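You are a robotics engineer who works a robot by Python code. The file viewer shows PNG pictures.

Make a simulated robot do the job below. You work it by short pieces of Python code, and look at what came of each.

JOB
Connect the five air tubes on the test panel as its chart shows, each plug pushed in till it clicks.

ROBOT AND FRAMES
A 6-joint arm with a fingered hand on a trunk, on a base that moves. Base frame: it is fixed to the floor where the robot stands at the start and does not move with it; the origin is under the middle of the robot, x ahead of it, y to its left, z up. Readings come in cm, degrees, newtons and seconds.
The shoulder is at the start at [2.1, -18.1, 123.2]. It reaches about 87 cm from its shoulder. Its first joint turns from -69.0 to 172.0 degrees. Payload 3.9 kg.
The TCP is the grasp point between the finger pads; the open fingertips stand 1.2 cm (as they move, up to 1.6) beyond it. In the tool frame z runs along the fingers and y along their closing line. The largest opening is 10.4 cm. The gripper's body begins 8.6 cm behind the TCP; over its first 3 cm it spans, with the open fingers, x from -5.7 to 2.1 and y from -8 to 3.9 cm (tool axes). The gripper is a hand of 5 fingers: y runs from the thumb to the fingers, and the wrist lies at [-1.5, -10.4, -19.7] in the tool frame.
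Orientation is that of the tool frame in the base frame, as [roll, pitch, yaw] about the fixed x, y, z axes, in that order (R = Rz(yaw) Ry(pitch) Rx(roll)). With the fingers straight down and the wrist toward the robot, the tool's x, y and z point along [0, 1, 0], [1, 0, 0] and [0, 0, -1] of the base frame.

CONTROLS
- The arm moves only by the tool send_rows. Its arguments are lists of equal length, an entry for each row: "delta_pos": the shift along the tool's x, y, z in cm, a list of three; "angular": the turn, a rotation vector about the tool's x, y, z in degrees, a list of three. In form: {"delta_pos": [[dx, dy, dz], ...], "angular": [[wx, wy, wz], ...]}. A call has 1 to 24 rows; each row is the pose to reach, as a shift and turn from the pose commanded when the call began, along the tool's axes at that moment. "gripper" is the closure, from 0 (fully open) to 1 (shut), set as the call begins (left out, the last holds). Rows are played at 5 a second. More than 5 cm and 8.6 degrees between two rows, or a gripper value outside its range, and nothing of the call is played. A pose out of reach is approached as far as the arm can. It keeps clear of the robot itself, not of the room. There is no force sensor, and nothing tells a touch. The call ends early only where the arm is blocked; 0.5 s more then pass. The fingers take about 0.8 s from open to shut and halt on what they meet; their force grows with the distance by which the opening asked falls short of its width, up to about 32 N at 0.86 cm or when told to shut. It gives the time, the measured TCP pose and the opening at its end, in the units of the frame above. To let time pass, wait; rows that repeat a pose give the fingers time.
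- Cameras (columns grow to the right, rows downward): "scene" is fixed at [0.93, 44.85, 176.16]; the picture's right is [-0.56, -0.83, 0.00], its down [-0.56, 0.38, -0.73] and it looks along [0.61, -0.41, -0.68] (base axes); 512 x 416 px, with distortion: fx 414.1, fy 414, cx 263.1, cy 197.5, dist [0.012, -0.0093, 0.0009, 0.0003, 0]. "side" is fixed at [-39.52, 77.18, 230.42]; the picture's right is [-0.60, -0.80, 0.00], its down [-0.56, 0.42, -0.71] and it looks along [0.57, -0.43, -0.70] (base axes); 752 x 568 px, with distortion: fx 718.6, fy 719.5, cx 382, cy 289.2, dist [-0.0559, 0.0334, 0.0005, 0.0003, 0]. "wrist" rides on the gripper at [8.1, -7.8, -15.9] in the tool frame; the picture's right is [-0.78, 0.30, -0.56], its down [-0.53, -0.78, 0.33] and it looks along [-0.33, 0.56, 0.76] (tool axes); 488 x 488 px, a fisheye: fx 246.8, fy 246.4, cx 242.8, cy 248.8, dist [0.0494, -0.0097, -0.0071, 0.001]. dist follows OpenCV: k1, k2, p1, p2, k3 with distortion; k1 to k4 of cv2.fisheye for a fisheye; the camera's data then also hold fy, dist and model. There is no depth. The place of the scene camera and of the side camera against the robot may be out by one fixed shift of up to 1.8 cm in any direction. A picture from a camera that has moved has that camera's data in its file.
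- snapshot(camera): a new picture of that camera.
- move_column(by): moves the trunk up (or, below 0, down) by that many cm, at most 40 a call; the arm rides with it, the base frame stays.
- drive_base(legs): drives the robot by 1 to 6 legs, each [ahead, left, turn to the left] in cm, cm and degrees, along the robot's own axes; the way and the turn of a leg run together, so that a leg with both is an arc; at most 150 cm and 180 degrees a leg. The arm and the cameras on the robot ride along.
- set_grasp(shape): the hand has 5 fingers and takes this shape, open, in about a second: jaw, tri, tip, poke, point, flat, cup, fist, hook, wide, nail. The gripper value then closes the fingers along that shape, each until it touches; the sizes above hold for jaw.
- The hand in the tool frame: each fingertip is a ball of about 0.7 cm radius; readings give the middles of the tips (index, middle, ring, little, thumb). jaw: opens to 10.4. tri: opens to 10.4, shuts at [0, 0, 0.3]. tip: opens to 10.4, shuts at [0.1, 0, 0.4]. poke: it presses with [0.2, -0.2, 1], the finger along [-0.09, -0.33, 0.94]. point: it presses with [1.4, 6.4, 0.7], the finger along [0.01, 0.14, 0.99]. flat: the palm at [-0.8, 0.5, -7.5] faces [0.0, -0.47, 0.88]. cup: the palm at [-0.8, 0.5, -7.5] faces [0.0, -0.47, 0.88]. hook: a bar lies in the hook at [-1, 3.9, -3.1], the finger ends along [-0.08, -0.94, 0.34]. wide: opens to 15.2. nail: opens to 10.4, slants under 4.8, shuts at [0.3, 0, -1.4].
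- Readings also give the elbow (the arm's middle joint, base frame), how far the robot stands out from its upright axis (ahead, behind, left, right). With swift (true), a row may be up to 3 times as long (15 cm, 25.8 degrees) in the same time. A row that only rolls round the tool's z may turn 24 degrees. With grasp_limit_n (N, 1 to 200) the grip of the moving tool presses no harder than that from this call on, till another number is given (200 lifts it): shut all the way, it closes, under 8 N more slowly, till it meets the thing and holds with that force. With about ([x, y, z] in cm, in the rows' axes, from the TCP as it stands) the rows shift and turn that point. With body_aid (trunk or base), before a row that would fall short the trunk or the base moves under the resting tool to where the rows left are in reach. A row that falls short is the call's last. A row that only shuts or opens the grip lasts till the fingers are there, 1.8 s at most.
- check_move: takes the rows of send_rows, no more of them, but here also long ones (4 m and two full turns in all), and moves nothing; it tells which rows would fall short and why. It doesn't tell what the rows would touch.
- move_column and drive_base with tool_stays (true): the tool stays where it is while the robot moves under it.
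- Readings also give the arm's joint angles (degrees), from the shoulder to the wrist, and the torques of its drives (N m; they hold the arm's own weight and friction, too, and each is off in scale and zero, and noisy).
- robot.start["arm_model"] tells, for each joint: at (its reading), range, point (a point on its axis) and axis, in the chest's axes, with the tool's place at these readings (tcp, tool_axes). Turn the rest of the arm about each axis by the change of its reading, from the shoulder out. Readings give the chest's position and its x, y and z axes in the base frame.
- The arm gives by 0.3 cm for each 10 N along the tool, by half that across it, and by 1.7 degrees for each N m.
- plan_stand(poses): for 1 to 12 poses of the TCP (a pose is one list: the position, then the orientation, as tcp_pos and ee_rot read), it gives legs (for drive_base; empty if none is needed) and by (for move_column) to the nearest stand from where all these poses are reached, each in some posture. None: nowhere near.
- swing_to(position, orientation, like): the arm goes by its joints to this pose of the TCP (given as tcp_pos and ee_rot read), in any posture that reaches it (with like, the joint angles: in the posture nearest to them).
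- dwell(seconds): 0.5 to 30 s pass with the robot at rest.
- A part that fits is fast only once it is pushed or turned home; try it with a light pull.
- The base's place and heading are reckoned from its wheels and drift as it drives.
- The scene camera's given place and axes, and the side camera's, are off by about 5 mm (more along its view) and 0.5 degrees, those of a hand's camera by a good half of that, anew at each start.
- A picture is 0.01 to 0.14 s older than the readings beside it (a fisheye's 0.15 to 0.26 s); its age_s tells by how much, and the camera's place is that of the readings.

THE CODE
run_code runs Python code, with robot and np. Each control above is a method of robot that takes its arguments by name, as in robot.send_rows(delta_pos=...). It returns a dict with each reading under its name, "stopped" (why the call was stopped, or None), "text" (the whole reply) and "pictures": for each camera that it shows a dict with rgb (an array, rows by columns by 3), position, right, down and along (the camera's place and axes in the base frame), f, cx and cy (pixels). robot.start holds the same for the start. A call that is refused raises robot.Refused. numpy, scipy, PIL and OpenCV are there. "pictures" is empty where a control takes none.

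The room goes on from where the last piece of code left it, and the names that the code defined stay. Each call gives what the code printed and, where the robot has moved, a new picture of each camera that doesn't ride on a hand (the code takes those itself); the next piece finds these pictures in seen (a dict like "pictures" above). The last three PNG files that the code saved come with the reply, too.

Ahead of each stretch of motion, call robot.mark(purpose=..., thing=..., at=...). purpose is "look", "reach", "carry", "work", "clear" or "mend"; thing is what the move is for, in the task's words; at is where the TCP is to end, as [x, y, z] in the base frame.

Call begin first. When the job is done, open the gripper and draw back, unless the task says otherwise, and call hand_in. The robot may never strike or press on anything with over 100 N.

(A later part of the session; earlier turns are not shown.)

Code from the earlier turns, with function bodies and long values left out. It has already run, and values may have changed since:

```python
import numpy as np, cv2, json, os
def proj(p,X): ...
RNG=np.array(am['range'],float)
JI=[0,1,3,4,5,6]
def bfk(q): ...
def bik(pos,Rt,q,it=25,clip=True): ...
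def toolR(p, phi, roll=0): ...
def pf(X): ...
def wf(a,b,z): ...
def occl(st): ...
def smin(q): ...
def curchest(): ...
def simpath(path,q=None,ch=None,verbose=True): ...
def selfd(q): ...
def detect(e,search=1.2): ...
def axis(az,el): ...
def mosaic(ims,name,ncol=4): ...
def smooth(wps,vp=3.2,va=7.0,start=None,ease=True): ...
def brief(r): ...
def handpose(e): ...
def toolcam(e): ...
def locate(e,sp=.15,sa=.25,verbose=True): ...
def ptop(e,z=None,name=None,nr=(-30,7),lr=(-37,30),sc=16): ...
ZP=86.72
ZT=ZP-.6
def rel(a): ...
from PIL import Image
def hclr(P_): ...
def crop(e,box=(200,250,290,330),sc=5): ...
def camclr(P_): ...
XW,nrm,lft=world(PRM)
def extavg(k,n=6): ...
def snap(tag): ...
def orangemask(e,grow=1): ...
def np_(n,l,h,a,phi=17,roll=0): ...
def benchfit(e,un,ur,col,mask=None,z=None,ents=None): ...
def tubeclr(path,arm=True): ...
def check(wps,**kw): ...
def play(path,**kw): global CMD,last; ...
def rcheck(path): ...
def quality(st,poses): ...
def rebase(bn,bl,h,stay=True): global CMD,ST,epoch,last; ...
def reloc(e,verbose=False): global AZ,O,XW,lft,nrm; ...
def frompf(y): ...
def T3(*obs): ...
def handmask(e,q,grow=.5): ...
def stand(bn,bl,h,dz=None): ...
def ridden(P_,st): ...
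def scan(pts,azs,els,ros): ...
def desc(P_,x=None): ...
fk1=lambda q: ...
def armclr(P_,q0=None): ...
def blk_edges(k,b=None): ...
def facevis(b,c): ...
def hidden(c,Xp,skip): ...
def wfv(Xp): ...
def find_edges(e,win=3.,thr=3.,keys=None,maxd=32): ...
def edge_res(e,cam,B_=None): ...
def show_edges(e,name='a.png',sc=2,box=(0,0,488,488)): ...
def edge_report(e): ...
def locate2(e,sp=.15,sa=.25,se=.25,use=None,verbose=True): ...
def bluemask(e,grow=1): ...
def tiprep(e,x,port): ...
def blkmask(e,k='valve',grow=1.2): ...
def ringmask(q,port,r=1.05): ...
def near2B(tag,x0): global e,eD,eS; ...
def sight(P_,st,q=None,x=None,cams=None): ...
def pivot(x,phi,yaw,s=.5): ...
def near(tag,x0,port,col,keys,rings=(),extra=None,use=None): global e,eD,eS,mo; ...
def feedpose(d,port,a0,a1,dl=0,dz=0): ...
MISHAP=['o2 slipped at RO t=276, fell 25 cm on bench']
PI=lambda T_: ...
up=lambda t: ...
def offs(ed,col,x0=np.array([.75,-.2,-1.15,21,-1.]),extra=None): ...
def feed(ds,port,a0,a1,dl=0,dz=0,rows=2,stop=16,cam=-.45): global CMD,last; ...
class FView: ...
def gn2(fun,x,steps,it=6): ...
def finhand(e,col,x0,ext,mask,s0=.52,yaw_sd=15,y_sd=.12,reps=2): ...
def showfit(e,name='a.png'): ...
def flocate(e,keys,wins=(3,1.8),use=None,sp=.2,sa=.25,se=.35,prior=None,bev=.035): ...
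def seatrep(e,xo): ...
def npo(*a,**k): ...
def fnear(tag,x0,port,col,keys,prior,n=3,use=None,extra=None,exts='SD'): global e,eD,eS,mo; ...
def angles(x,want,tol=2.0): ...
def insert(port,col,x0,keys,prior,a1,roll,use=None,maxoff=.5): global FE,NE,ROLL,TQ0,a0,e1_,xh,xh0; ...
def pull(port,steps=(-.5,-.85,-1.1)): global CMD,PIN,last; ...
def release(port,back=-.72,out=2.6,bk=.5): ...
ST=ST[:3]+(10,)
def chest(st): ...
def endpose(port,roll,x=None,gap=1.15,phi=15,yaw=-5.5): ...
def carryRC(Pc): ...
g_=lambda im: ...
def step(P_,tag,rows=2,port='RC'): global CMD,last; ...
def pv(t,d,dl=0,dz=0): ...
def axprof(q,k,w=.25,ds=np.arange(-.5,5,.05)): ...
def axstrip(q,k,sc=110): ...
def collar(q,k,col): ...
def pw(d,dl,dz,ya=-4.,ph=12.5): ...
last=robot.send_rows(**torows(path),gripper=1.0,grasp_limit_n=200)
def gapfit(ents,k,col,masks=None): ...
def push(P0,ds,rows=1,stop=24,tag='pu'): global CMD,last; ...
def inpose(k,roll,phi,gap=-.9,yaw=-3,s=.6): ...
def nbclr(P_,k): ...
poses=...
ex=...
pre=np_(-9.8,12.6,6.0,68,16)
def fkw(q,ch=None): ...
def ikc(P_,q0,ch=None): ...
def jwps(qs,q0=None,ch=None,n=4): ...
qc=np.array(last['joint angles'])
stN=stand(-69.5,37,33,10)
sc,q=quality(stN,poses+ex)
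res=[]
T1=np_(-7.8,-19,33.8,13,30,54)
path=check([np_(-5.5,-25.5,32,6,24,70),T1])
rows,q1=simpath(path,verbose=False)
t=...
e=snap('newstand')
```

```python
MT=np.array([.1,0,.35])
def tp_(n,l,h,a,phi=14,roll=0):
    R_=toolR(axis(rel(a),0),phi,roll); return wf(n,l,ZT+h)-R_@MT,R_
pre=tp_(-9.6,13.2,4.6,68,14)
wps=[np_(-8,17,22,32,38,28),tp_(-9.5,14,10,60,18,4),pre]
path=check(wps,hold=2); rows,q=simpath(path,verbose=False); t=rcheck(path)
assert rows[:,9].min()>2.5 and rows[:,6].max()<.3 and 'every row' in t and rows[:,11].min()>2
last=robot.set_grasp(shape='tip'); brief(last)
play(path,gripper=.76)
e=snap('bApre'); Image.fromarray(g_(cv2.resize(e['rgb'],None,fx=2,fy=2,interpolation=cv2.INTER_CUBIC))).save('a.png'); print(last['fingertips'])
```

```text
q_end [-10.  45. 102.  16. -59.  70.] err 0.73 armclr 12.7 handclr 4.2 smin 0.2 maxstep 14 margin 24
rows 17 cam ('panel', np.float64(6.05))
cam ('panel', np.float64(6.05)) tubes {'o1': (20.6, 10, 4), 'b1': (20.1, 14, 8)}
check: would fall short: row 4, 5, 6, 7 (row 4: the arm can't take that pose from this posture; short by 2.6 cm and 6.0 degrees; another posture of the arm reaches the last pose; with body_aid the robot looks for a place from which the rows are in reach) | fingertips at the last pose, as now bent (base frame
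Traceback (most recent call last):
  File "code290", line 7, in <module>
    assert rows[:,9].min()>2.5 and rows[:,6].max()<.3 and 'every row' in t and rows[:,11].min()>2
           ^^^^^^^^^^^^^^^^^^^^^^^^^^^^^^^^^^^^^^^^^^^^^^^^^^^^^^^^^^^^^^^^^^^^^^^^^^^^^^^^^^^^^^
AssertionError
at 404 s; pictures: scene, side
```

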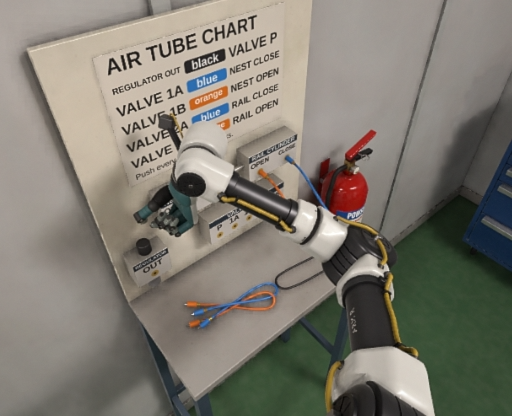

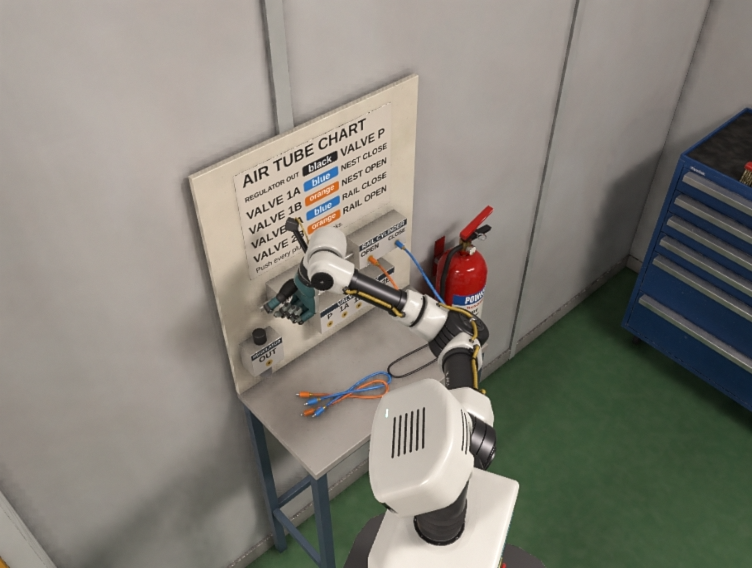

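```python
qp,_=ikc(pre,[-10,45,0,102,16,-59,70]); qa,_=ikc(tp_(-9.8,13.5,9,62,15,2),qp)
for mid in ([],[[14,52,0,108,45,-85,105]]):
    wps=jwps(mid+[qa],n=4 if mid else 8)+[pre]
    path=check(wps,hold=2); rows,q=simpath(path,verbose=False); t=rcheck(path)
    for i in range(0,len(path),2): print(i,(pf(path[i][0])-[0,0,ZT]).round(1),rows[i,:6].round(0),rows[i,7:12].round(1))
```

```text
q_end [-10.  45. 102.  16. -59.  70.] err 0.00 armclr 11.9 handclr 2.0 smin 3.4 maxstep 6 margin 23
rows 16 cam ('panel', np.float64(5.71))
cam ('panel', np.float64(5.71)) tubes {'o1': (20.6, 9, 4), 'b1': (20.1, 13, 8)}
check: every row is in reach | fingertips at the last pose, as now bent (base frame): [[57.0, 26.4, 92.4], [54.2, 25.3, 95.4], [53.4, 23.7, 95.8], [53.0, 22.5, 96.2], [53.1, 27.5, 92.6]]
0 [-5.6 20.2 32.2] [ 24.  67. 106.  76. -92. 133.] [12.3  3.9  3.4  2.1 22.7]
2 [-5.  19.4 27.5] [ 17.  64. 107.  65. -88. 123.] [12.8  2.6  3.6  6.1 27.5]
4 [-5.1 18.1 22.2] [ 10.  61. 107.  53. -82. 112.] [12.5  2.   4.   5.8 32.7]
6 [-5.9 16.7 17.6] [  3.  58. 108.  43. -78. 102.] [11.9  3.2  4.4  5.2 36.4]
8 [-7.3 15.2 13.7] [ -3.  55. 108.  33. -73.  92.] [13.   4.5  4.8  5.  36. ]
10 [-9.1 13.7 10.2] [ -9.  52. 108.  23. -69.  83.] [15.2  6.   5.2  4.7 35.9]
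12 [-9.6 12.9  5.7] [-11.  47. 103.  17. -61.  72.] [16.1  6.1  6.9  5.  41. ]
14 [-9.5 12.9  4.9] [-10.  45. 102.  16. -59.  70.] [16.1  5.8  7.3  0.  42.3]
q_end [-10.  45. 102.  16. -59.  70.] err 0.00 armclr 12.1 handclr 1.7 smin 3.4 maxstep 6 margin 22
rows 17 cam ('panel', np.float64(5.7))
cam ('panel', np.float64(5.7)) tubes {'o1': (20.9, 11, 4), 'b1': (20.1, 14, 8)}
check: every row is in reach | fingertips at the last pose, as now bent (base frame): [[57.0, 26.4, 92.4], [54.2, 25.3, 95.4], [53.4, 23.7, 95.8], [53.0, 22.5, 96.2], [53.1, 27.5, 92.6]]
0 [-5.6 20.4 32.5] [ 24.  67. 106.  76. -93. 133.] [12.3  3.9  3.4  2.  22.3]
2 [-4.9 21.  29.1] [ 21.  62. 107.  65. -90. 124.] [12.7  2.6  3.9  6.3 24.9]
4 [-4.5 21.4 24.8] [ 16.  56. 108.  52. -87. 112.] [13.4  1.8  4.7  6.4 28. ]
6 [-5.  20.4 20.4] [ 10.  52. 108.  42. -83. 102.] [12.2  1.7  5.1  4.9 32.4]
8 [-6.4 17.6 15.7] [  2.  52. 108.  33. -77.  93.] [12.5  2.9  5.2  4.1 35.7]
10 [-8.2 15.  11.7] [ -6.  52. 108.  26. -71.  86.] [14.3  4.9  5.2  3.8 35.6]
12 [-9.6 13.1  7.6] [-10.  49. 106.  19. -64.  77.] [16.   6.2  6.1  5.2 38.2]
14 [-9.5 12.9  4.9] [-10.  45. 102.  16. -59.  70.] [16.1  5.8  7.3  1.7 42.3]
16 [-9.5 12.9  4.9] [-10.  45. 102.  16. -59.  70.] [16.1  5.8  7.3  0.  42.3]
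at 404 s; pictures: scene, side
```

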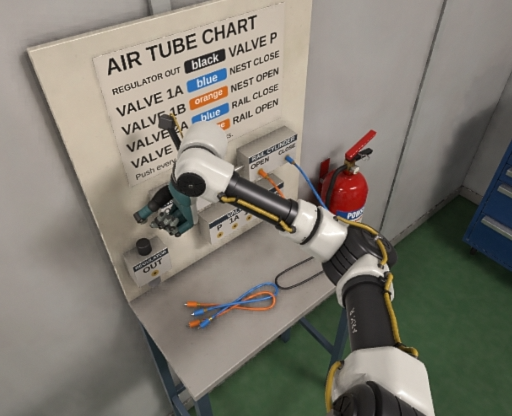

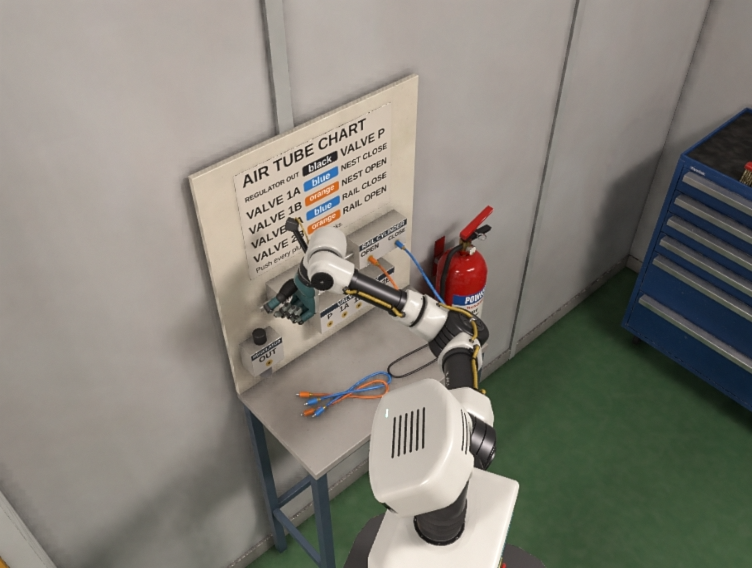

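```python
wps=jwps([qa],n=8); wps=[(p-nrm*1.0*np.sin(np.pi*(i+1)/8),R_) for i,(p,R_) in enumerate(wps)]+[pre]
path=check(wps,hold=2); rows,q=simpath(path,verbose=False); t=rcheck(path)
assert rows[:,9].min()>2.5 and rows[:,6].max()<.3 and 'every row' in t and rows[:,11].min()>2
last=robot.set_grasp(shape='tip'); brief(last)
play(path,gripper=.76)
e=snap('bApre'); Image.fromarray(g_(cv2.resize(e['rgb'],None,fx=2,fy=2,interpolation=cv2.INTER_CUBIC))).save('a.png'); print(last['fingertips'])
```

```text
q_end [-10.  45. 102.  16. -59.  70.] err 0.00 armclr 12.4 handclr 2.9 smin 3.1 maxstep 6 margin 23
rows 16 cam ('panel', np.float64(5.8))
cam ('panel', np.float64(5.8)) tubes {'o1': (20.6, 9, 4), 'b1': (20.1, 13, 8)}
check: every row is in reach | fingertips at the last pose, as now bent (base frame): [[57.0, 26.4, 92.4], [54.2, 25.3, 95.4], [53.4, 23.7, 95.8], [53.0, 22.5, 96.2], [53.1, 27.5, 92.6]]
t 405.4 stop None tcp [ 58.19  34.73 119.13] err(n,l,z) [ 0.13 -0.2   0.04] rot err [ 0.1   0.   -0.17] gap 9.67 tips [0.01, 5.83, 0.18] [0.1, -5.73, 0.19]
   q [24.7, 67.5, 0.0, 106.1, 77.4, -93.3, 134.8] tq [9.81, 12.81, 0.89, 2.82, -0.73, 0.39, 0.12]
t 409.0 stop None tcp [55.11 27.12 91.02] err(n,l,z) [ 0.07 -0.06  0.02] rot err [ 0.12  0.07 -0.02] gap 2.35 tips [0.05, 1.82, 0.34] [0.01, -2.13, 0.37]
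   q [-10.7, 45.8, 0.0, 102.5, 16.4, -59.4, 71.1] tq [5.62, 12.19, 0.65, 5.85, -1.14, 0.46, 0.15]
[[0.05, 1.82, 0.34], [-0.92, -0.38, -4.71], [-2.49, -0.84, -5.48], [-3.57, -0.73, -6.23], [0.01, -2.13, 0.37]]
at 409 s; pictures: scene, side, a.png
```

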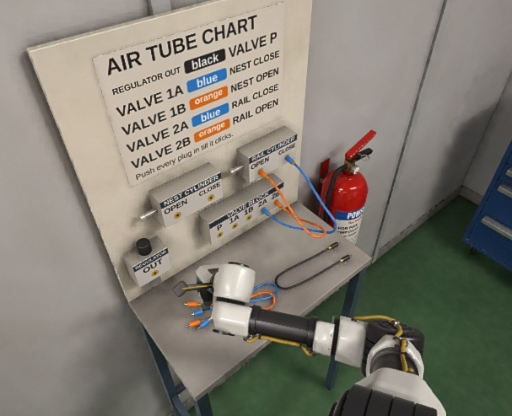

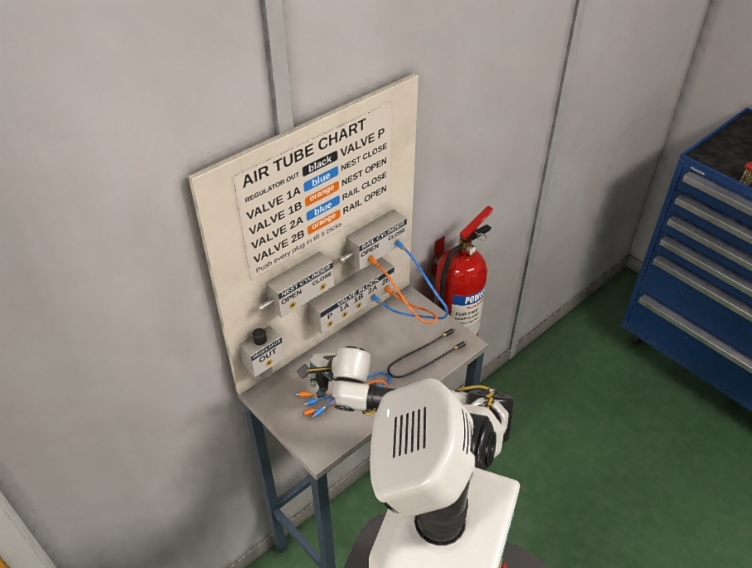

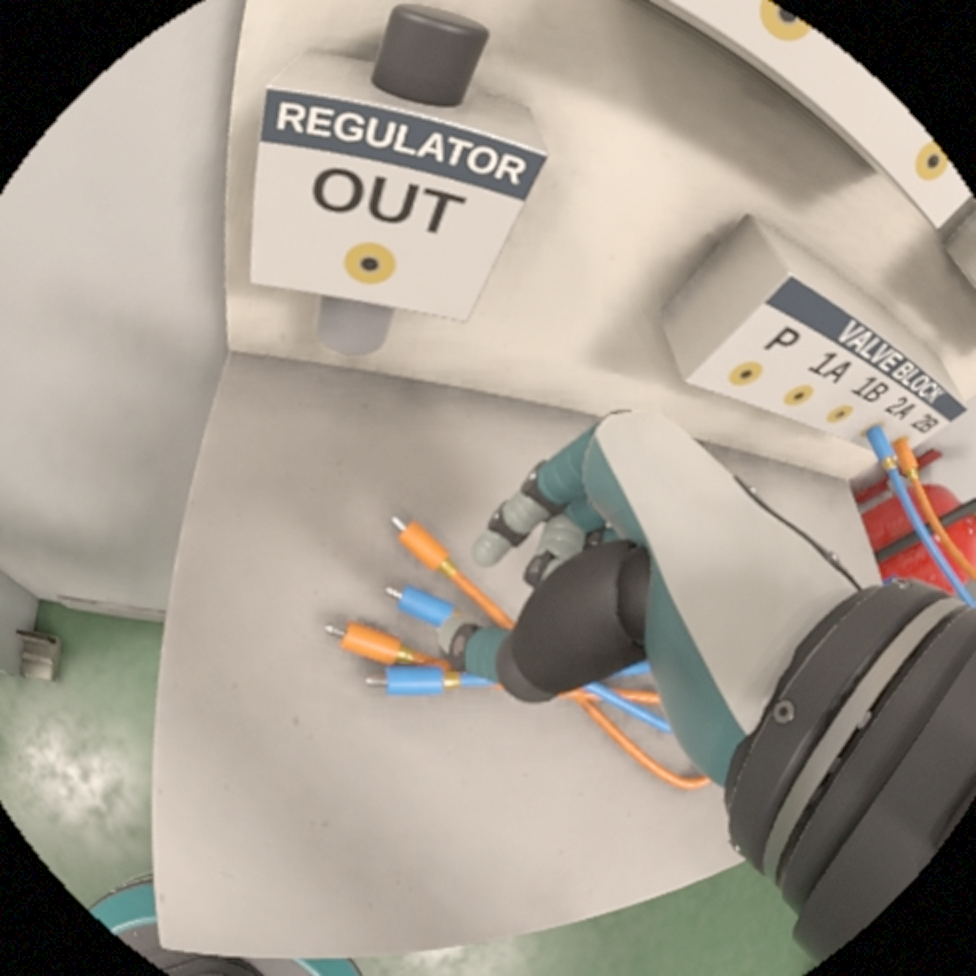

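```python
detect(e,search=2.5); print(e['rings'].keys()); reloc(e)
Sx=extavg('S',8); Dx=extavg('D',8)
def tipmask(e,r=.85):
    m=np.zeros((488,488),np.uint8); tc=toolcam(e)
    for t,k in ((e['tips'][0],np.array([.3,1.6,-1.6])),(e['tips'][4],np.array([0,-1.6,-1.6]))):
        for s in (0,.3,.6,1): 
            X_=t+s*k; u=proj(tc,X_)[0]; cv2.circle(m,(int(round(u[0])),int(round(u[1]))),int(round((r+.25*s)*247/np.linalg.norm(X_-tc['position']))),1,-1)
    return m>0
tm_=tipmask(e); PL={}; ims=[]
for k,col,un,ur in (('oA','o',(203,264),(220,281)),('bA','b',(201,299),(223,308)),('oB','o',(173,318),(198,326)),('bB','b',(194,341),(221,341))):
    mk=tm_|(bluemask(e) if col=='o' else orangemask(e))
    x,im=benchfit(e,un,ur,col,mask=mk,z=ZP+(.15 if k=='bA' else 0)); PL[k]=x; ims+=im
mosaic(ims,'a.png'); tq0=e['tq']
Image.fromarray(g_(crop(e,(150,240,380,410),5))).save('b.png')
```

```text
dict_keys(['P', '1A', '1B', 'NC', 'OUT'])
epoch shift [-0.04  0.23  0.05] O [66.05 15.34 97.41] AZ 5.99
locate ['P', '1A', '1B', 'NC', 'OUT'] res px 0.19 corr [ 0.01 -0.09 -0.04  0.01 -0.08 -0.03] hand-cmd(n,l,z) [ 0.09 -0.16 -0.01] [ 0.13 -0.02 -0.06]
plug n,l,h [-6.12 13.84  0.59] dir 48.8 el 0.6
plug n,l,h [-9.22 13.9   0.71] dir 66.7 el 1.4
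plug n,l,h [-11.02  16.38   0.61] dir 73.6 el 3.0
plug n,l,h [-12.67  14.46   0.6 ] dir 90.7 el -0.7
at 409 s; pictures: a.png, b.png
```

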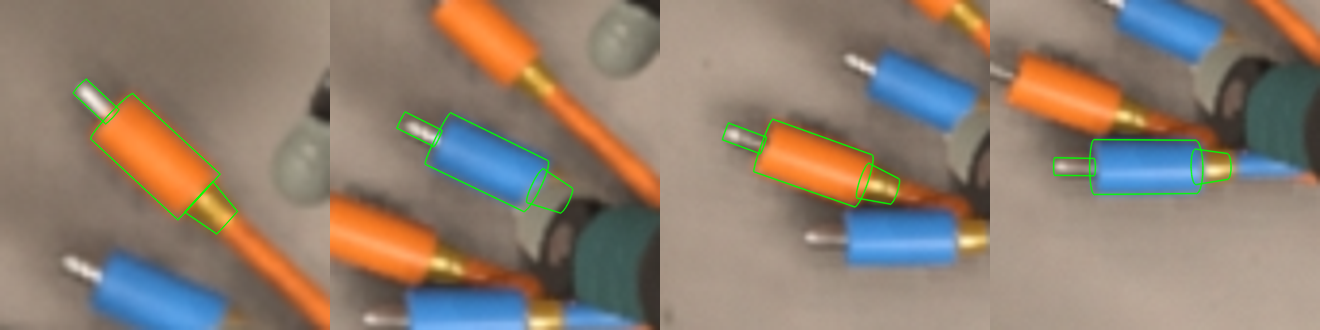

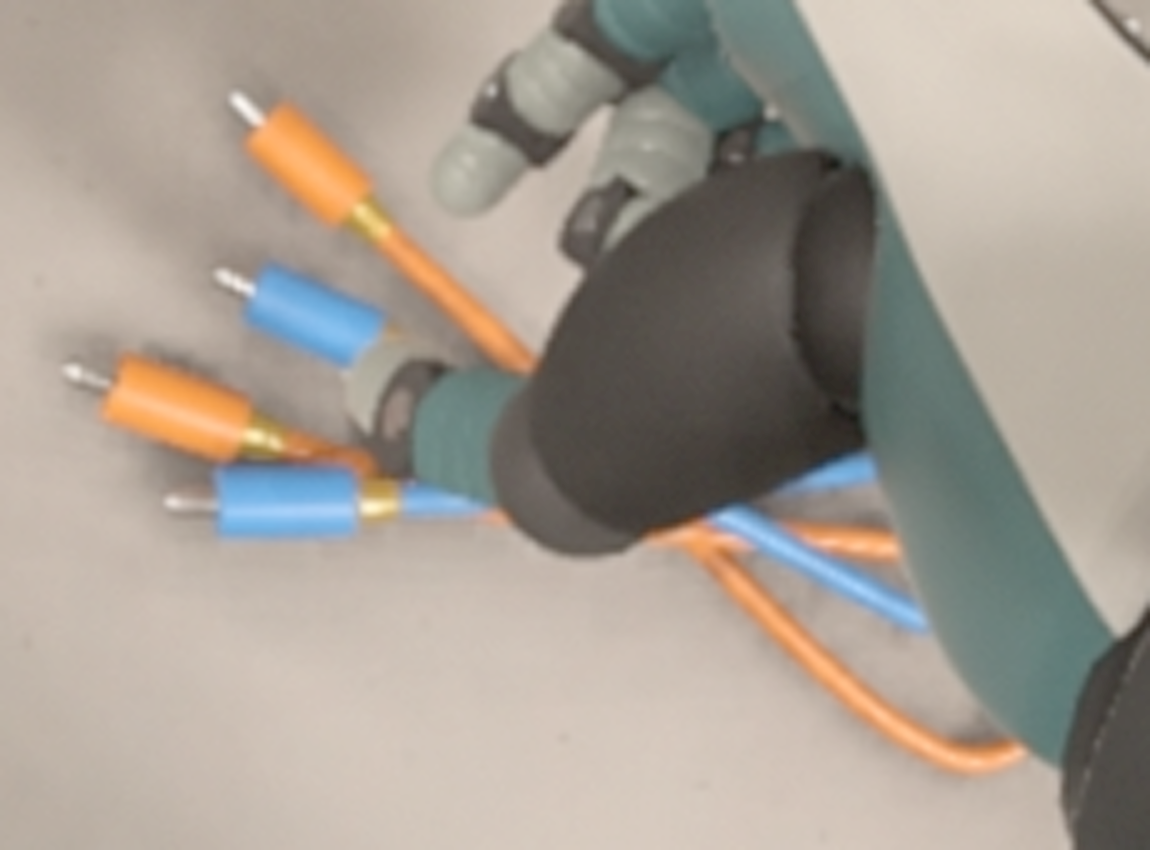

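```python
res=[]
for n_ in (-7,-11):
  for l_ in (0,5):
    for az in (-10,10,30):
      for tilt in (50,65,80,90):
        for ro in (-20,0,20):
            P_=tp_(n_,l_,42,az,min(tilt,89),ro); q,e_=ikc(P_,[15,30,0,110,0,-90,110])
            if e_<.1 and q[1]<72:
                mg=np.minimum(q-RNG[:,0],RNG[:,1]-q)[JI].min(); res.append((round(min(mg,smin(q[None])[0]*2.5),1),n_,l_,az,tilt,ro,q.round(0).tolist(),round(smin(q[None])[0],1),round(selfd(q)[0],1)))
res.sort(key=lambda r:-r[0])
for r in res[:14]: print(r)
print(RNG)
```

```text
(np.float64(13.9), -7, 5, -10, 65, -20, [16.0, 44.0, 0.0, 113.0, -38.0, -101.0, 117.0], np.float64(5.6), np.float64(14.4))
(np.float64(10.8), -7, 5, -10, 80, -20, [2.0, 51.0, 0.0, 115.0, -41.0, -93.0, 141.0], np.float64(4.3), np.float64(15.7))
(np.float64(10.3), -7, 5, -10, 90, 0, [3.0, 51.0, 0.0, 116.0, -36.0, -95.0, 161.0], np.float64(4.1), np.float64(16.3))
(np.float64(10.1), -7, 5, -10, 90, -20, [-4.0, 55.0, 0.0, 113.0, -45.0, -89.0, 155.0], np.float64(4.0), np.float64(16.2))
(np.float64(8.7), -7, 5, -10, 80, 0, [7.0, 52.0, 0.0, 118.0, -28.0, -101.0, 151.0], np.float64(3.5), np.float64(16.1))
(np.float64(6.2), -7, 5, -10, 50, -20, [30.0, 37.0, 0.0, 107.0, -40.0, -109.0, 98.0], np.float64(7.2), np.float64(12.9))
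(np.float64(6.1), -11, 5, -10, 65, -20, [8.0, 50.0, 0.0, 123.0, -34.0, -109.0, 121.0], np.float64(3.5), np.float64(14.6))
(np.float64(4.2), -7, 5, -10, 65, 0, [18.0, 50.0, 0.0, 118.0, -19.0, -111.0, 134.0], np.float64(3.5), np.float64(15.3))
(np.float64(3.7), -7, 0, -10, 50, -20, [20.0, 53.0, 0.0, 110.0, -23.0, -111.0, 111.0], np.float64(3.8), np.float64(13.9))
(np.float64(2.7), -11, 5, -10, 80, -20, [-11.0, 65.0, 0.0, 124.0, -33.0, -105.0, 152.0], np.float64(1.1), np.float64(16.1))
(np.float64(-0.6), -11, 5, -10, 50, -20, [24.0, 40.0, 0.0, 116.0, -38.0, -116.0, 99.0], np.float64(5.6), np.float64(13.0))
(np.float64(-1.5), -7, 5, -10, 90, 20, [7.0, 53.0, 0.0, 120.0, -22.0, -102.0, 174.0], np.float64(3.1), np.float64(16.5))
(np.float64(-3.5), -11, 5, -10, 90, 0, [-12.0, 66.0, 0.0, 126.0, -26.0, -107.0, 175.0], np.float64(0.7), np.float64(16.5))
(np.float64(-6.7), -7, 5, -10, 80, 20, [4.0, 65.0, 0.0, 124.0, -3.0, -107.0, 179.0], np.float64(0.7), np.float64(16.5))
[[ -66.  170.]
 [ -23.  147.]
 [   0.    0.]
 [   2.  144.]
 [-164.  164.]
 [-115.  115.]
 [-172.  172.]]
at 409 s; pictures: none, as the robot has not moved
```

```python
xb=PL['bA']; hp_,hR=handpose(e); dv=hp_-e['cmd'][0]; MT=np.array([.05,-.15,.35])
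def tpx(x,h,s=.2,phi=14,a=None):
    g_=x[:3]-s*axis(x[3],0); g_=np.r_[g_[:2],ZT+h]; R_=toolR(axis(x[3] if a is None else rel(a),0),phi,0); return g_-R_@MT-dv,R_
Pg=tpx(xb,.55); qg,_=ikc(Pg,last['joint angles'])
for top in ((-7,2,41,-15,62,-25),(-7,0,40,-20,58,-28),(-8,1,40,-25,62,-28)):
    Pt=tp_(*top); qt,er=ikc(Pt,[16,44,0,113,-38,-101,117]); print(top,qt.round(0),er,smin(qt[None]),camclr(Pt))
Pt=tp_(-7.5,1,41,-22,60,-28); qt,er=ikc(Pt,qt)
Pm=tp_(-10,7,16,45,28,-8); qm,er=ikc(Pm,qg); print(qg.round(0),qm.round(0),qt.round(0))
w0=(Pg[0]+[0,0,2.5],Pg[1]); q0,_=ikc(w0,qg)
lift=smooth([w0],1.0,7,start=Pg,ease=False)+smooth(jwps([qm,qt],q0=q0,n=5),2.6,6.5,start=w0)
rows,q=simpath(lift,q=qg); print(len(lift),min((camclr(p) for p in lift),key=lambda c:c[1]),tubeclr(lift,arm=False))
for i in range(0,len(lift),2): print(i,desc(lift[i],np.r_[MT,14,0]),rows[i,:6].round(0),rows[i,7:12].round(1))
```

```text
(-7, 2, 41, -15, 62, -25) [  16.   46.    0.  108.  -40. -103.  116.] 1.8110159344877727e-14 [5.79] ('panel', np.float64(16.89))
(-7, 0, 40, -20, 58, -28) [  19.   44.    0.  102.  -44. -104.  112.] 1.4506073327436834e-14 [6.84] ('panel', np.float64(14.24))
(-8, 1, 40, -25, 62, -28) [  20.   40.    0.  101.  -52. -105.  113.] 2.2104956093944728e-14 [7.96] ('panel', np.float64(14.82))
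[ -7.  37.   0.  95.  11. -56.  66.] [-44.  90.   0. 119.   9. -49. 147.] [  21.   41.    0.  102.  -49. -104.  110.]
q_end [  21.   41.  102.  -49. -104.  110.] err 0.10 armclr 13.1 handclr 2.1 smin 0.0 maxstep 12 margin 11
29 ('reg', np.float64(13.72)) {'o1': (16.1, 20, 19), 'b1': (17.2, 6, 19)}
0 [-9.4 13.9  1.4 66.7  0.  -0. ] [ -7.  38.  96.  11. -58.  67.] [13.1  2.6  9.   1.5 47.8]
2 [-9.4 13.9  3.1 66.7  0.  -0. ] [ -7.  40.  99.  13. -60.  68.] [14.7  4.3  8.3  1.4 45. ]
4 [-9.3 12.1  4.7 63.7  0.9 -1.5] [-11.  45. 101.  12. -59.  76.] [15.5  5.8  7.4  5.6 42.8]
6 [-9.1  9.7  8.6 58.2  4.2 -4.3] [-20.  57. 106.  12. -56.  95.] [17.6  6.1  4.6 10.7 37.6]
8 [-9.9 11.7 12.  55.4  9.4 -3.4] [-30.  71. 113.  11. -55. 117.] [19.   7.8  1.2  9.6 30.6]
10 [-11.8  15.7  12.7  54.4  12.4   0.6] [-24.  63. 119.  13. -61. 112.] [20.4  8.6  2.3  5.  25.1]
12 [-10.1  15.3  15.4  53.4  14.8  -4.4] [-24.  65. 119.   8. -62. 117.] [20.5  7.5  1.8  4.5 24.6]
14 [ -7.2  13.4  19.   52.8  17.2 -12.9] [-24.  69. 117.   1. -62. 124.] [19.9  4.7  0.9  3.6 26.8]
16 [ -4.9  11.2  22.8  50.9  19.6 -21.1] [-25.  74. 115.  -5. -64. 134.] [19.5  3.   0.   5.3 28.6]
18 [ -3.2   8.7  26.9  47.9  22.3 -29.1] [-23.  75. 114. -11. -70. 136.] [19.2  2.1  0.   3.  30.3]
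20 [ -2.5   6.   31.   42.7  25.8 -36.2] [-13.  67. 112. -18. -77. 129.] [18.7  3.8  1.6  4.7 32.3]
22 [ -2.7   3.3  35.   35.1  30.  -41.7] [ -4.  60. 109. -26. -84. 124.] [17.2  4.7  3.2  4.9 31.2]
24 [ -4.1   1.4  38.1  24.4  34.6 -43.2] [  6.  52. 106. -35. -92. 118.] [15.5  6.8  4.8  4.9 23.1]
26 [ -6.2   0.8  40.1  11.1  38.1 -40. ] [  16.   44.  104.  -44. -100.  112.] [14.8  9.3  6.6  5.1 14.7]
28 [ -7.3   0.8  41.    3.9  39.4 -37.4] [  21.   41.  102.  -49. -104.  110.] [14.8 10.5  7.5  1.2 10.7]
at 409 s; pictures: none, as the robot has not moved
```

```python
wps=jwps([qt],q0=q0,n=10)
lift=smooth([w0],1.0,7,start=Pg,ease=False)+smooth(wps,2.4,6.5,start=w0)
rows,q=simpath(lift,q=qg); print(len(lift),min((camclr(p) for p in lift),key=lambda c:c[1]),tubeclr(lift,arm=False))
for i in range(0,len(lift),2): print(i,desc(lift[i],np.r_[MT,14,0]),rows[i,:6].round(0),rows[i,7:12].round(1))
```

```text
q_end [  21.   41.  102.  -49. -104.  110.] err 0.00 armclr 13.1 handclr 0.9 smin 7.0 maxstep 4 margin 11
24 ('nest', np.float64(10.16)) {'o1': (14.9, 13, 19), 'b1': (18.8, 8, 19)}
0 [-9.4 13.9  1.4 66.7  0.  -0. ] [ -7.  38.  96.  11. -58.  67.] [13.1  2.6  9.   1.5 47.8]
2 [-9.4 13.9  3.1 66.7  0.  -0. ] [ -7.  40.  99.  13. -60.  68.] [14.7  4.3  8.3  1.4 45. ]
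4 [-8.2 13.1  4.8 63.6 -0.8 -2.5] [ -6.  40.  99.   9. -62.  71.] [15.6  5.3  8.1  2.6 44.7]
6 [-6.1 11.5  8.4 57.  -1.6 -7.8] [ -3.  40. 100.   2. -67.  76.] [14.8  5.6  7.7  3.4 44.3]
8 [ -4.5  10.   12.3  50.2  -0.9 -13.2] [  0.  41. 100.  -4. -72.  80.] [14.4  4.   7.5  3.3 42.8]
10 [ -3.3   8.4  16.3  43.2   1.3 -18.5] [  3.  41. 100. -11. -77.  85.] [14.1  1.2  7.2  3.2 38. ]
12 [ -2.6   6.9  20.6  36.2   4.9 -23.5] [  6.  41. 101. -17. -82.  89.] [14.2  0.9  7.1  3.2 33.3]
14 [ -2.5   5.5  24.8  29.6   9.8 -27.8] [  9.  41. 101. -24. -86.  93.] [14.5  1.5  7.   3.1 28.7]
16 [ -2.9   4.1  29.   23.2  15.8 -31.5] [ 12.  41. 101. -30. -91.  98.] [14.5  3.1  7.   3.1 24.2]
18 [ -3.9   2.9  33.1  17.   22.8 -34.4] [ 15.  41. 102. -36. -95. 102.] [14.3  4.4  7.   3.1 19.7]
20 [ -5.4   1.8  37.1  10.7  30.7 -36.5] [  18.   41.  102.  -42. -100.  106.] [14.4  6.9  7.2  3.1 15.2]
22 [ -7.1   0.9  40.5   4.8  38.3 -37.3] [  20.   41.  102.  -48. -104.  110.] [14.8 10.   7.4  2.3 11.2]
at 409 s; pictures: none, as the robot has not moved
```

```python
wps=[(p-nrm*3.3*np.sin(np.pi*(i+1)/10),R_) for i,(p,R_) in enumerate(jwps([qt],q0=q0,n=10))]
lift=smooth([w0],1.0,7,start=Pg,ease=False)+smooth(wps,2.6,6.5,start=w0)
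rows,q=simpath(lift,q=qg); assert rows[:,9].min()>3 and rows[:,8].min()>2
robot.mark(purpose='reach',thing='plug of the blue tube that lies on the second orange tube',at=[float(v) for v in Pg[0]])
Pa=(Pg[0]+[0,0,1.6],Pg[1])
play(smooth([Pa],1.2,5,ease=False)+smooth([Pg],.7,5,start=Pa,ease=False)+[Pg]*2,gripper=.835)
e=snap('bAseat'); detect(e,search=2); locate(e)
x,ims=benchfit(e,(226,289),(250,298),'b',mask=tipmask(e)|orangemask(e),z=ZP+.08); seatrep(e,x)
Image.fromarray(g_(crop(e,(180,240,300,350),7))).save('a.png')
```

```text
q_end [  21.   41.  102.  -49. -104.  110.] err 0.00 armclr 13.1 handclr 2.6 smin 5.5 maxstep 4 margin 11
t 410.7 stop None tcp [55.31 28.   87.24] err(n,l,z) [ 0.05 -0.1   0.23] rot err [ 0.19 -0.06 -0.17] gap 1.79 tips [0.08, 1.51, 0.34] [-0.04, -1.57, 0.26]
   q [-6.7, 37.4, 0.0, 95.6, 10.8, -57.0, 67.0] tq [5.62, 10.61, 0.97, 4.89, -0.95, 0.17, 0.11]
locate ['P', '1A', '1B', 'OUT'] res px 0.03 corr [-0.01 -0.08 -0.02  0.04  0.02  0.13] hand-cmd(n,l,z) [ 0.04 -0.15  0.21] [ 0.23 -0.04 -0.03]
plug n,l,h [-9.22 13.85  0.73] dir 67.0 el -7.3
tips h [0.79 0.84] F 1.1 plug ahead 0.21 left 0.06 up -0.08 yaw diff -0.4
at 411 s; pictures: scene, side, a.png
```

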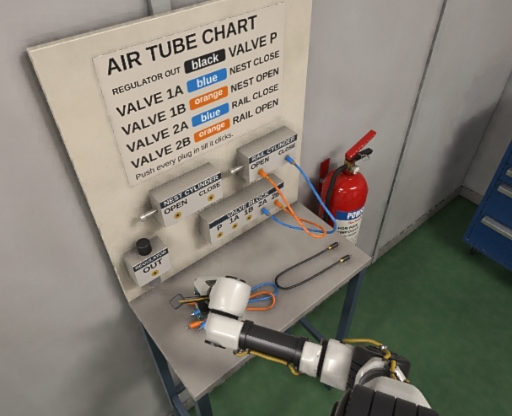

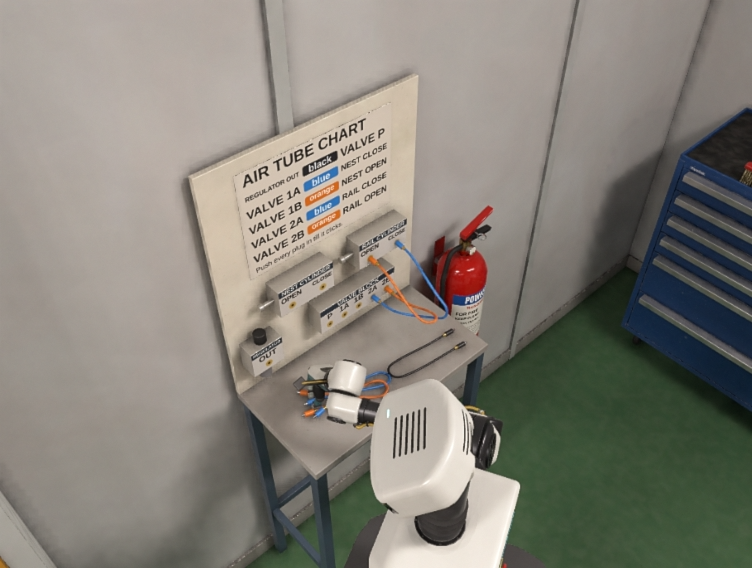

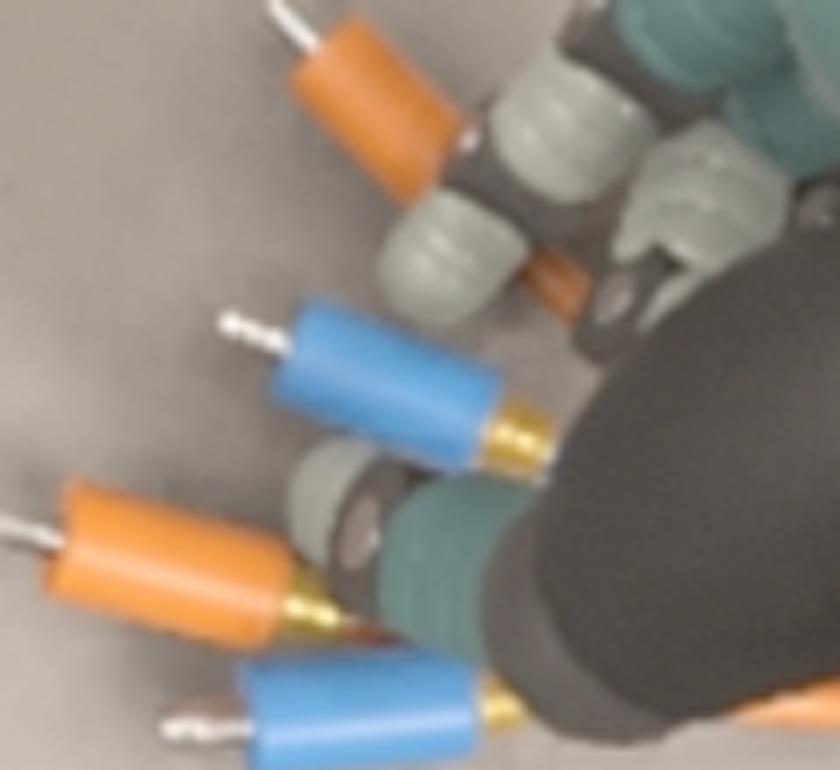

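```python
Pc=(Pg[0]-[0,0,.15],Pg[1]); play([Pc]*6,gripper=1.0,grasp_limit_n=6)
e=snap('bAclose'); detect(e,search=2); locate(e)
x,ims=benchfit(e,(226,289),(250,298),'b',mask=tipmask(e)|orangemask(e),z=ZP+.08); seatrep(e,x)
Image.fromarray(g_(crop(e,(180,240,300,350),7))).save('a.png')
```

```text
t 412.4 stop None tcp [55.31 28.   87.2 ] err(n,l,z) [ 0.05 -0.1   0.34] rot err [ 0.26 -0.18 -0.09] gap 1.08 tips [0.09, 1.14, 0.38] [0.06, -1.26, 0.37]
   q [-6.6, 37.3, 0.0, 95.4, 10.8, -56.8, 66.8] tq [4.97, 9.31, 0.89, 4.08, -0.94, 0.1, 0.02]
locate ['P', '1A', '1B', 'OUT'] res px 0.03 corr [ 0.04 -0.08 -0.05  0.03  0.03  0.04] hand-cmd(n,l,z) [ 0.07 -0.17  0.28] [ 0.29 -0.15 -0.05]
plug n,l,h [-9.04 13.78  0.71] dir 69.9 el -4.1
tips h [0.67 0.67] F 3.0 plug ahead 0.14 left -0.14 up 0.04 yaw diff -3.2
at 412 s; pictures: scene, side, a.png
```

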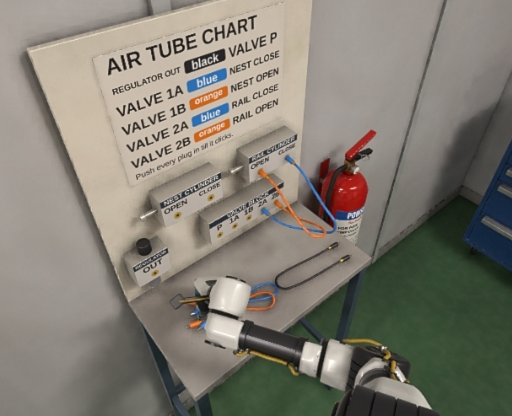

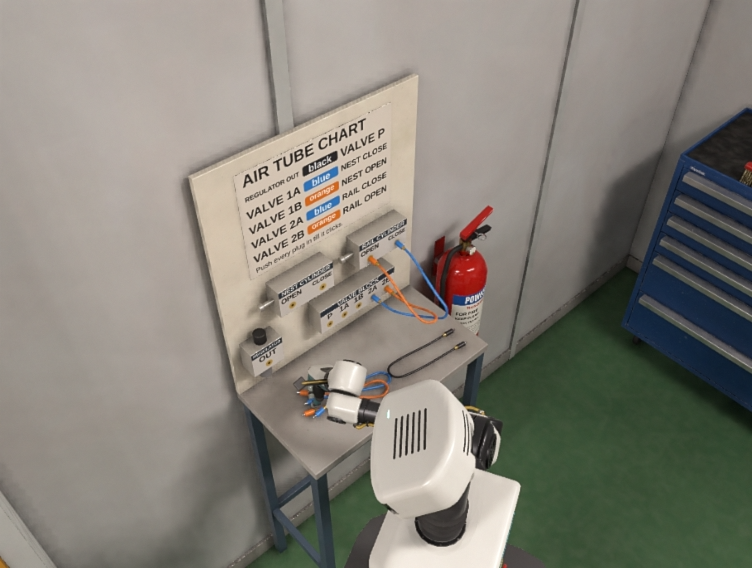

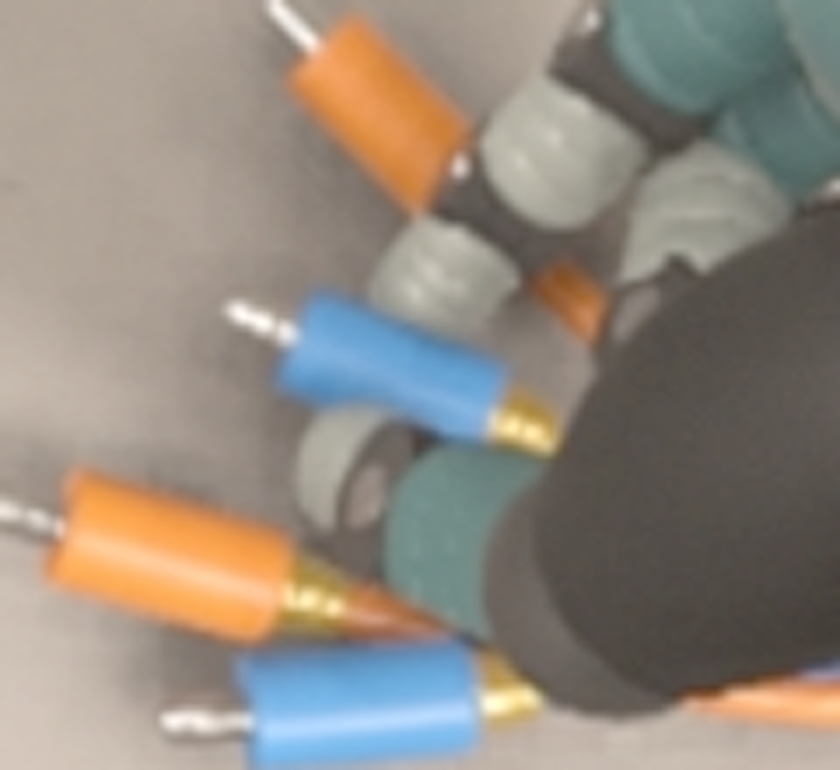

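```python
robot.mark(purpose='carry',thing='blue tube, lifted clear of the second orange tube',at=[float(v) for v in lift[-1][0]])
play(lift,gripper=1.0,grasp_limit_n=12)
e=snap('bAtop'); Image.fromarray(g_(cv2.resize(e['rgb'],None,fx=2,fy=2,interpolation=cv2.INTER_CUBIC))).save('a.png')
Sx=extavg('S',2); Image.fromarray(crop(Sx,(130,120,390,380),4)).save('b.png')
```

```text
t 417.2 stop None tcp [ 58.16  15.41 127.29] err(n,l,z) [-0.01 -0.16 -0.01] rot err [ 0.2  -0.05 -0.  ] gap 0.02 tips [0.55, 0.47, 0.45] [-0.04, -0.35, 0.15]
   q [21.2, 41.3, 0.0, 102.6, -48.5, -104.6, 109.9] tq [10.29, 10.27, 0.84, 4.3, -0.88, 0.55, 0.07]
at 417 s; pictures: scene, side, a.png, b.png
```

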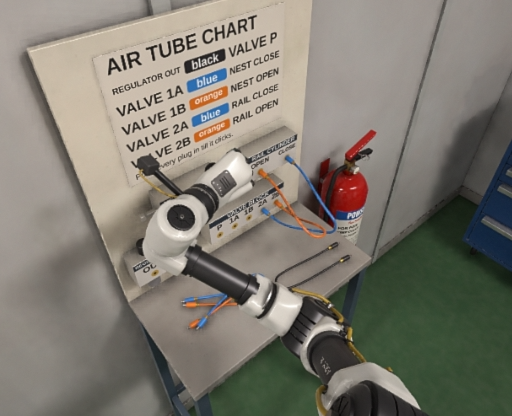

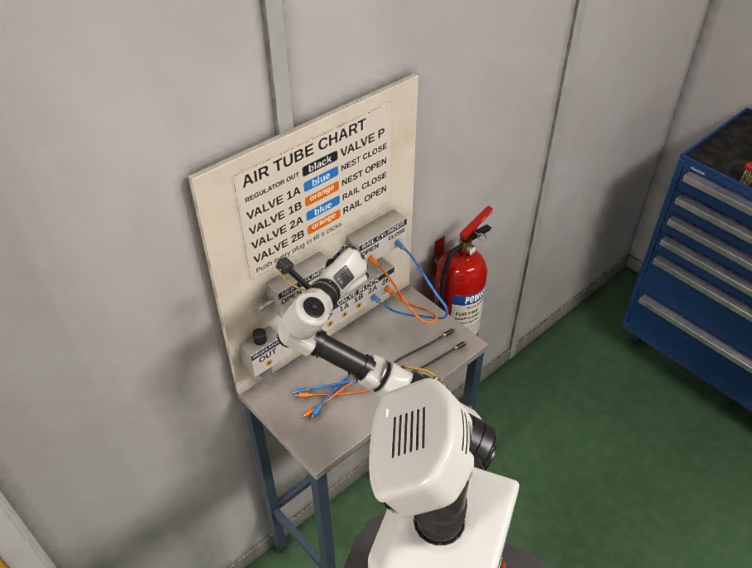

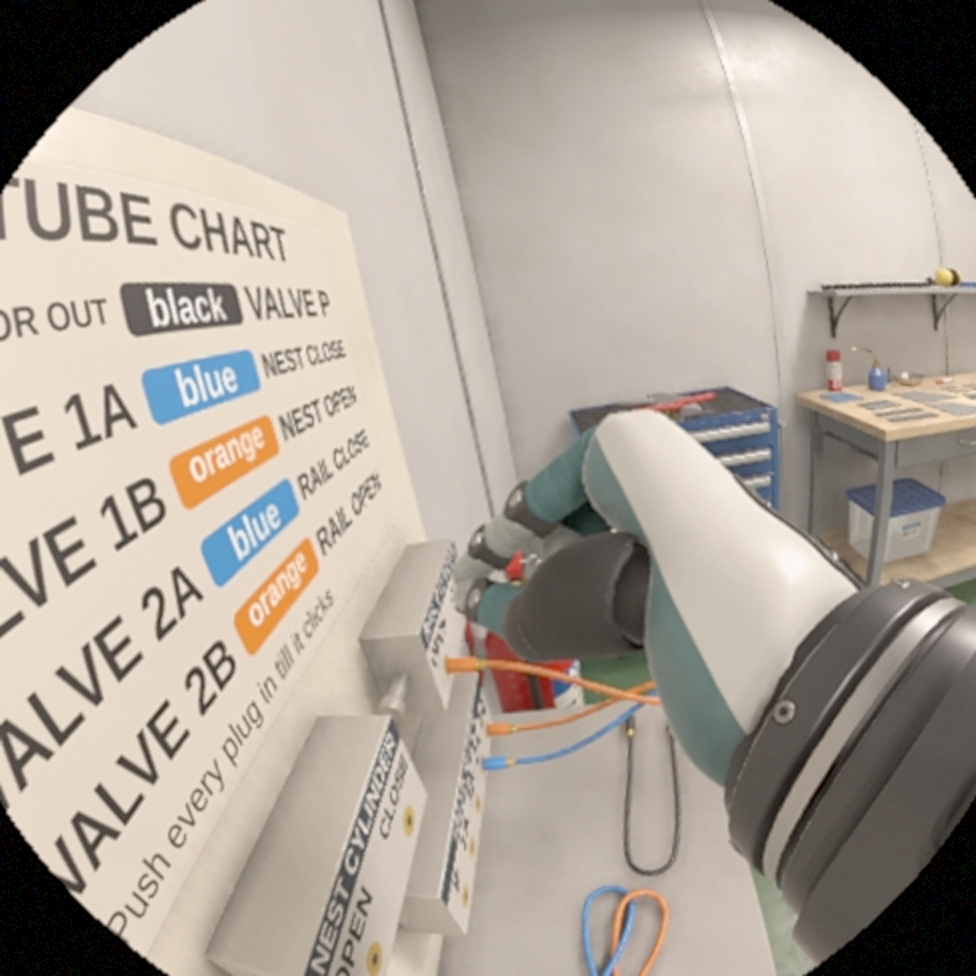

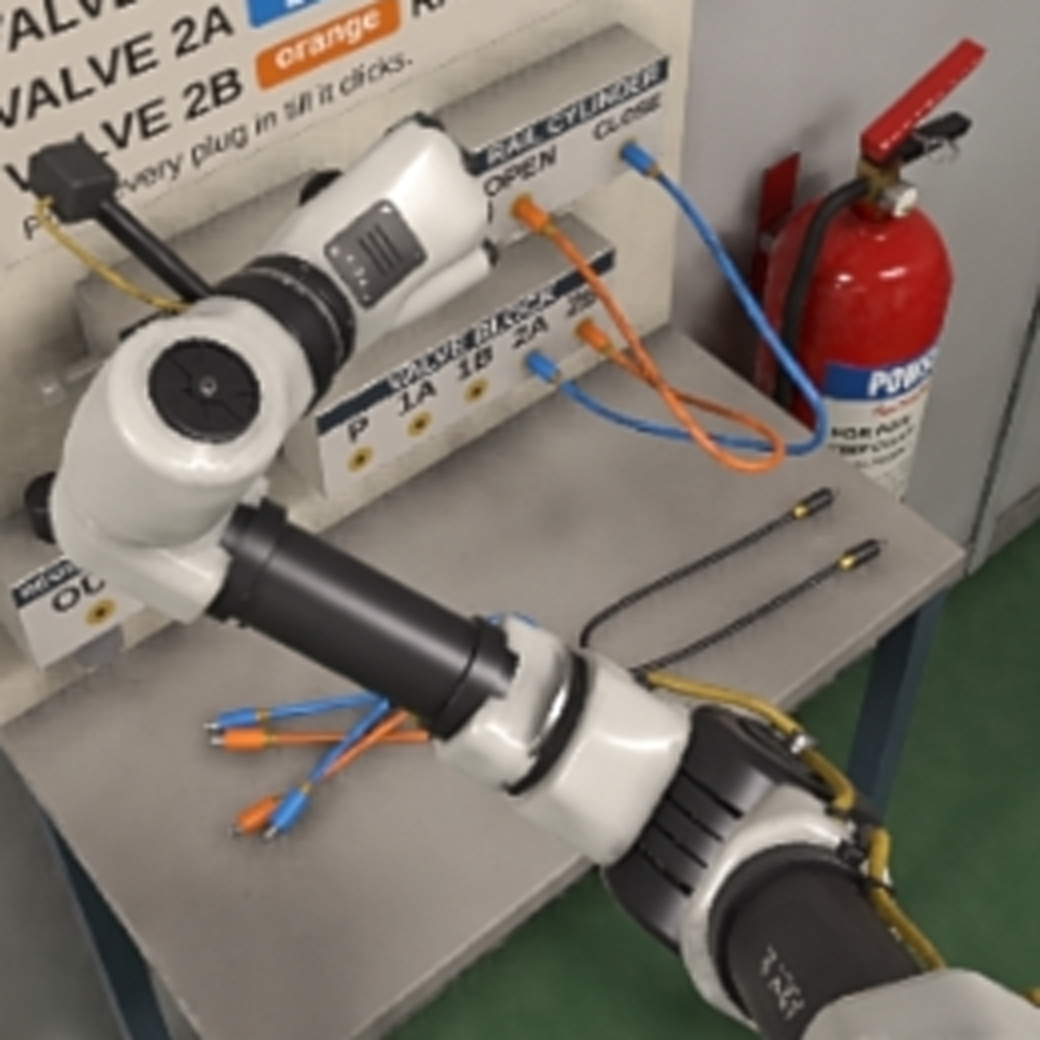

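```python
print(MISHAP if isinstance(MISHAP,list) else MISHAP)
MISHAP.append('second blue plug slipped from the fingertip pinch while being lifted off the orange tube (fell back on bench)')
MISHAP.append('RAIL CLOSE plug needed a second grip to click')
es=[snap('bAtop2') for i in range(5)]; e=es[-1]; e['rgb']=np.mean([q['rgb'].astype(float) for q in es],0).round().astype(np.uint8)
Image.fromarray(g_(crop(e,(275,428,355,488),14))).save('a.png')
Sx=extavg('S',10); Dx=extavg('D',10)
ptop(Sx,name='b.png',nr=(-26,0),lr=(-12,24),sc=30,z=ZT+.6); ptop(Dx,name='c.png',nr=(-26,0),lr=(-12,24),sc=30,z=ZT+.6)
```

```text
['o2 slipped at RO t=276, fell 25 cm on bench', 'o2 slipped again on the way down t=302']
at 417 s; pictures: a.png, b.png, c.png
```

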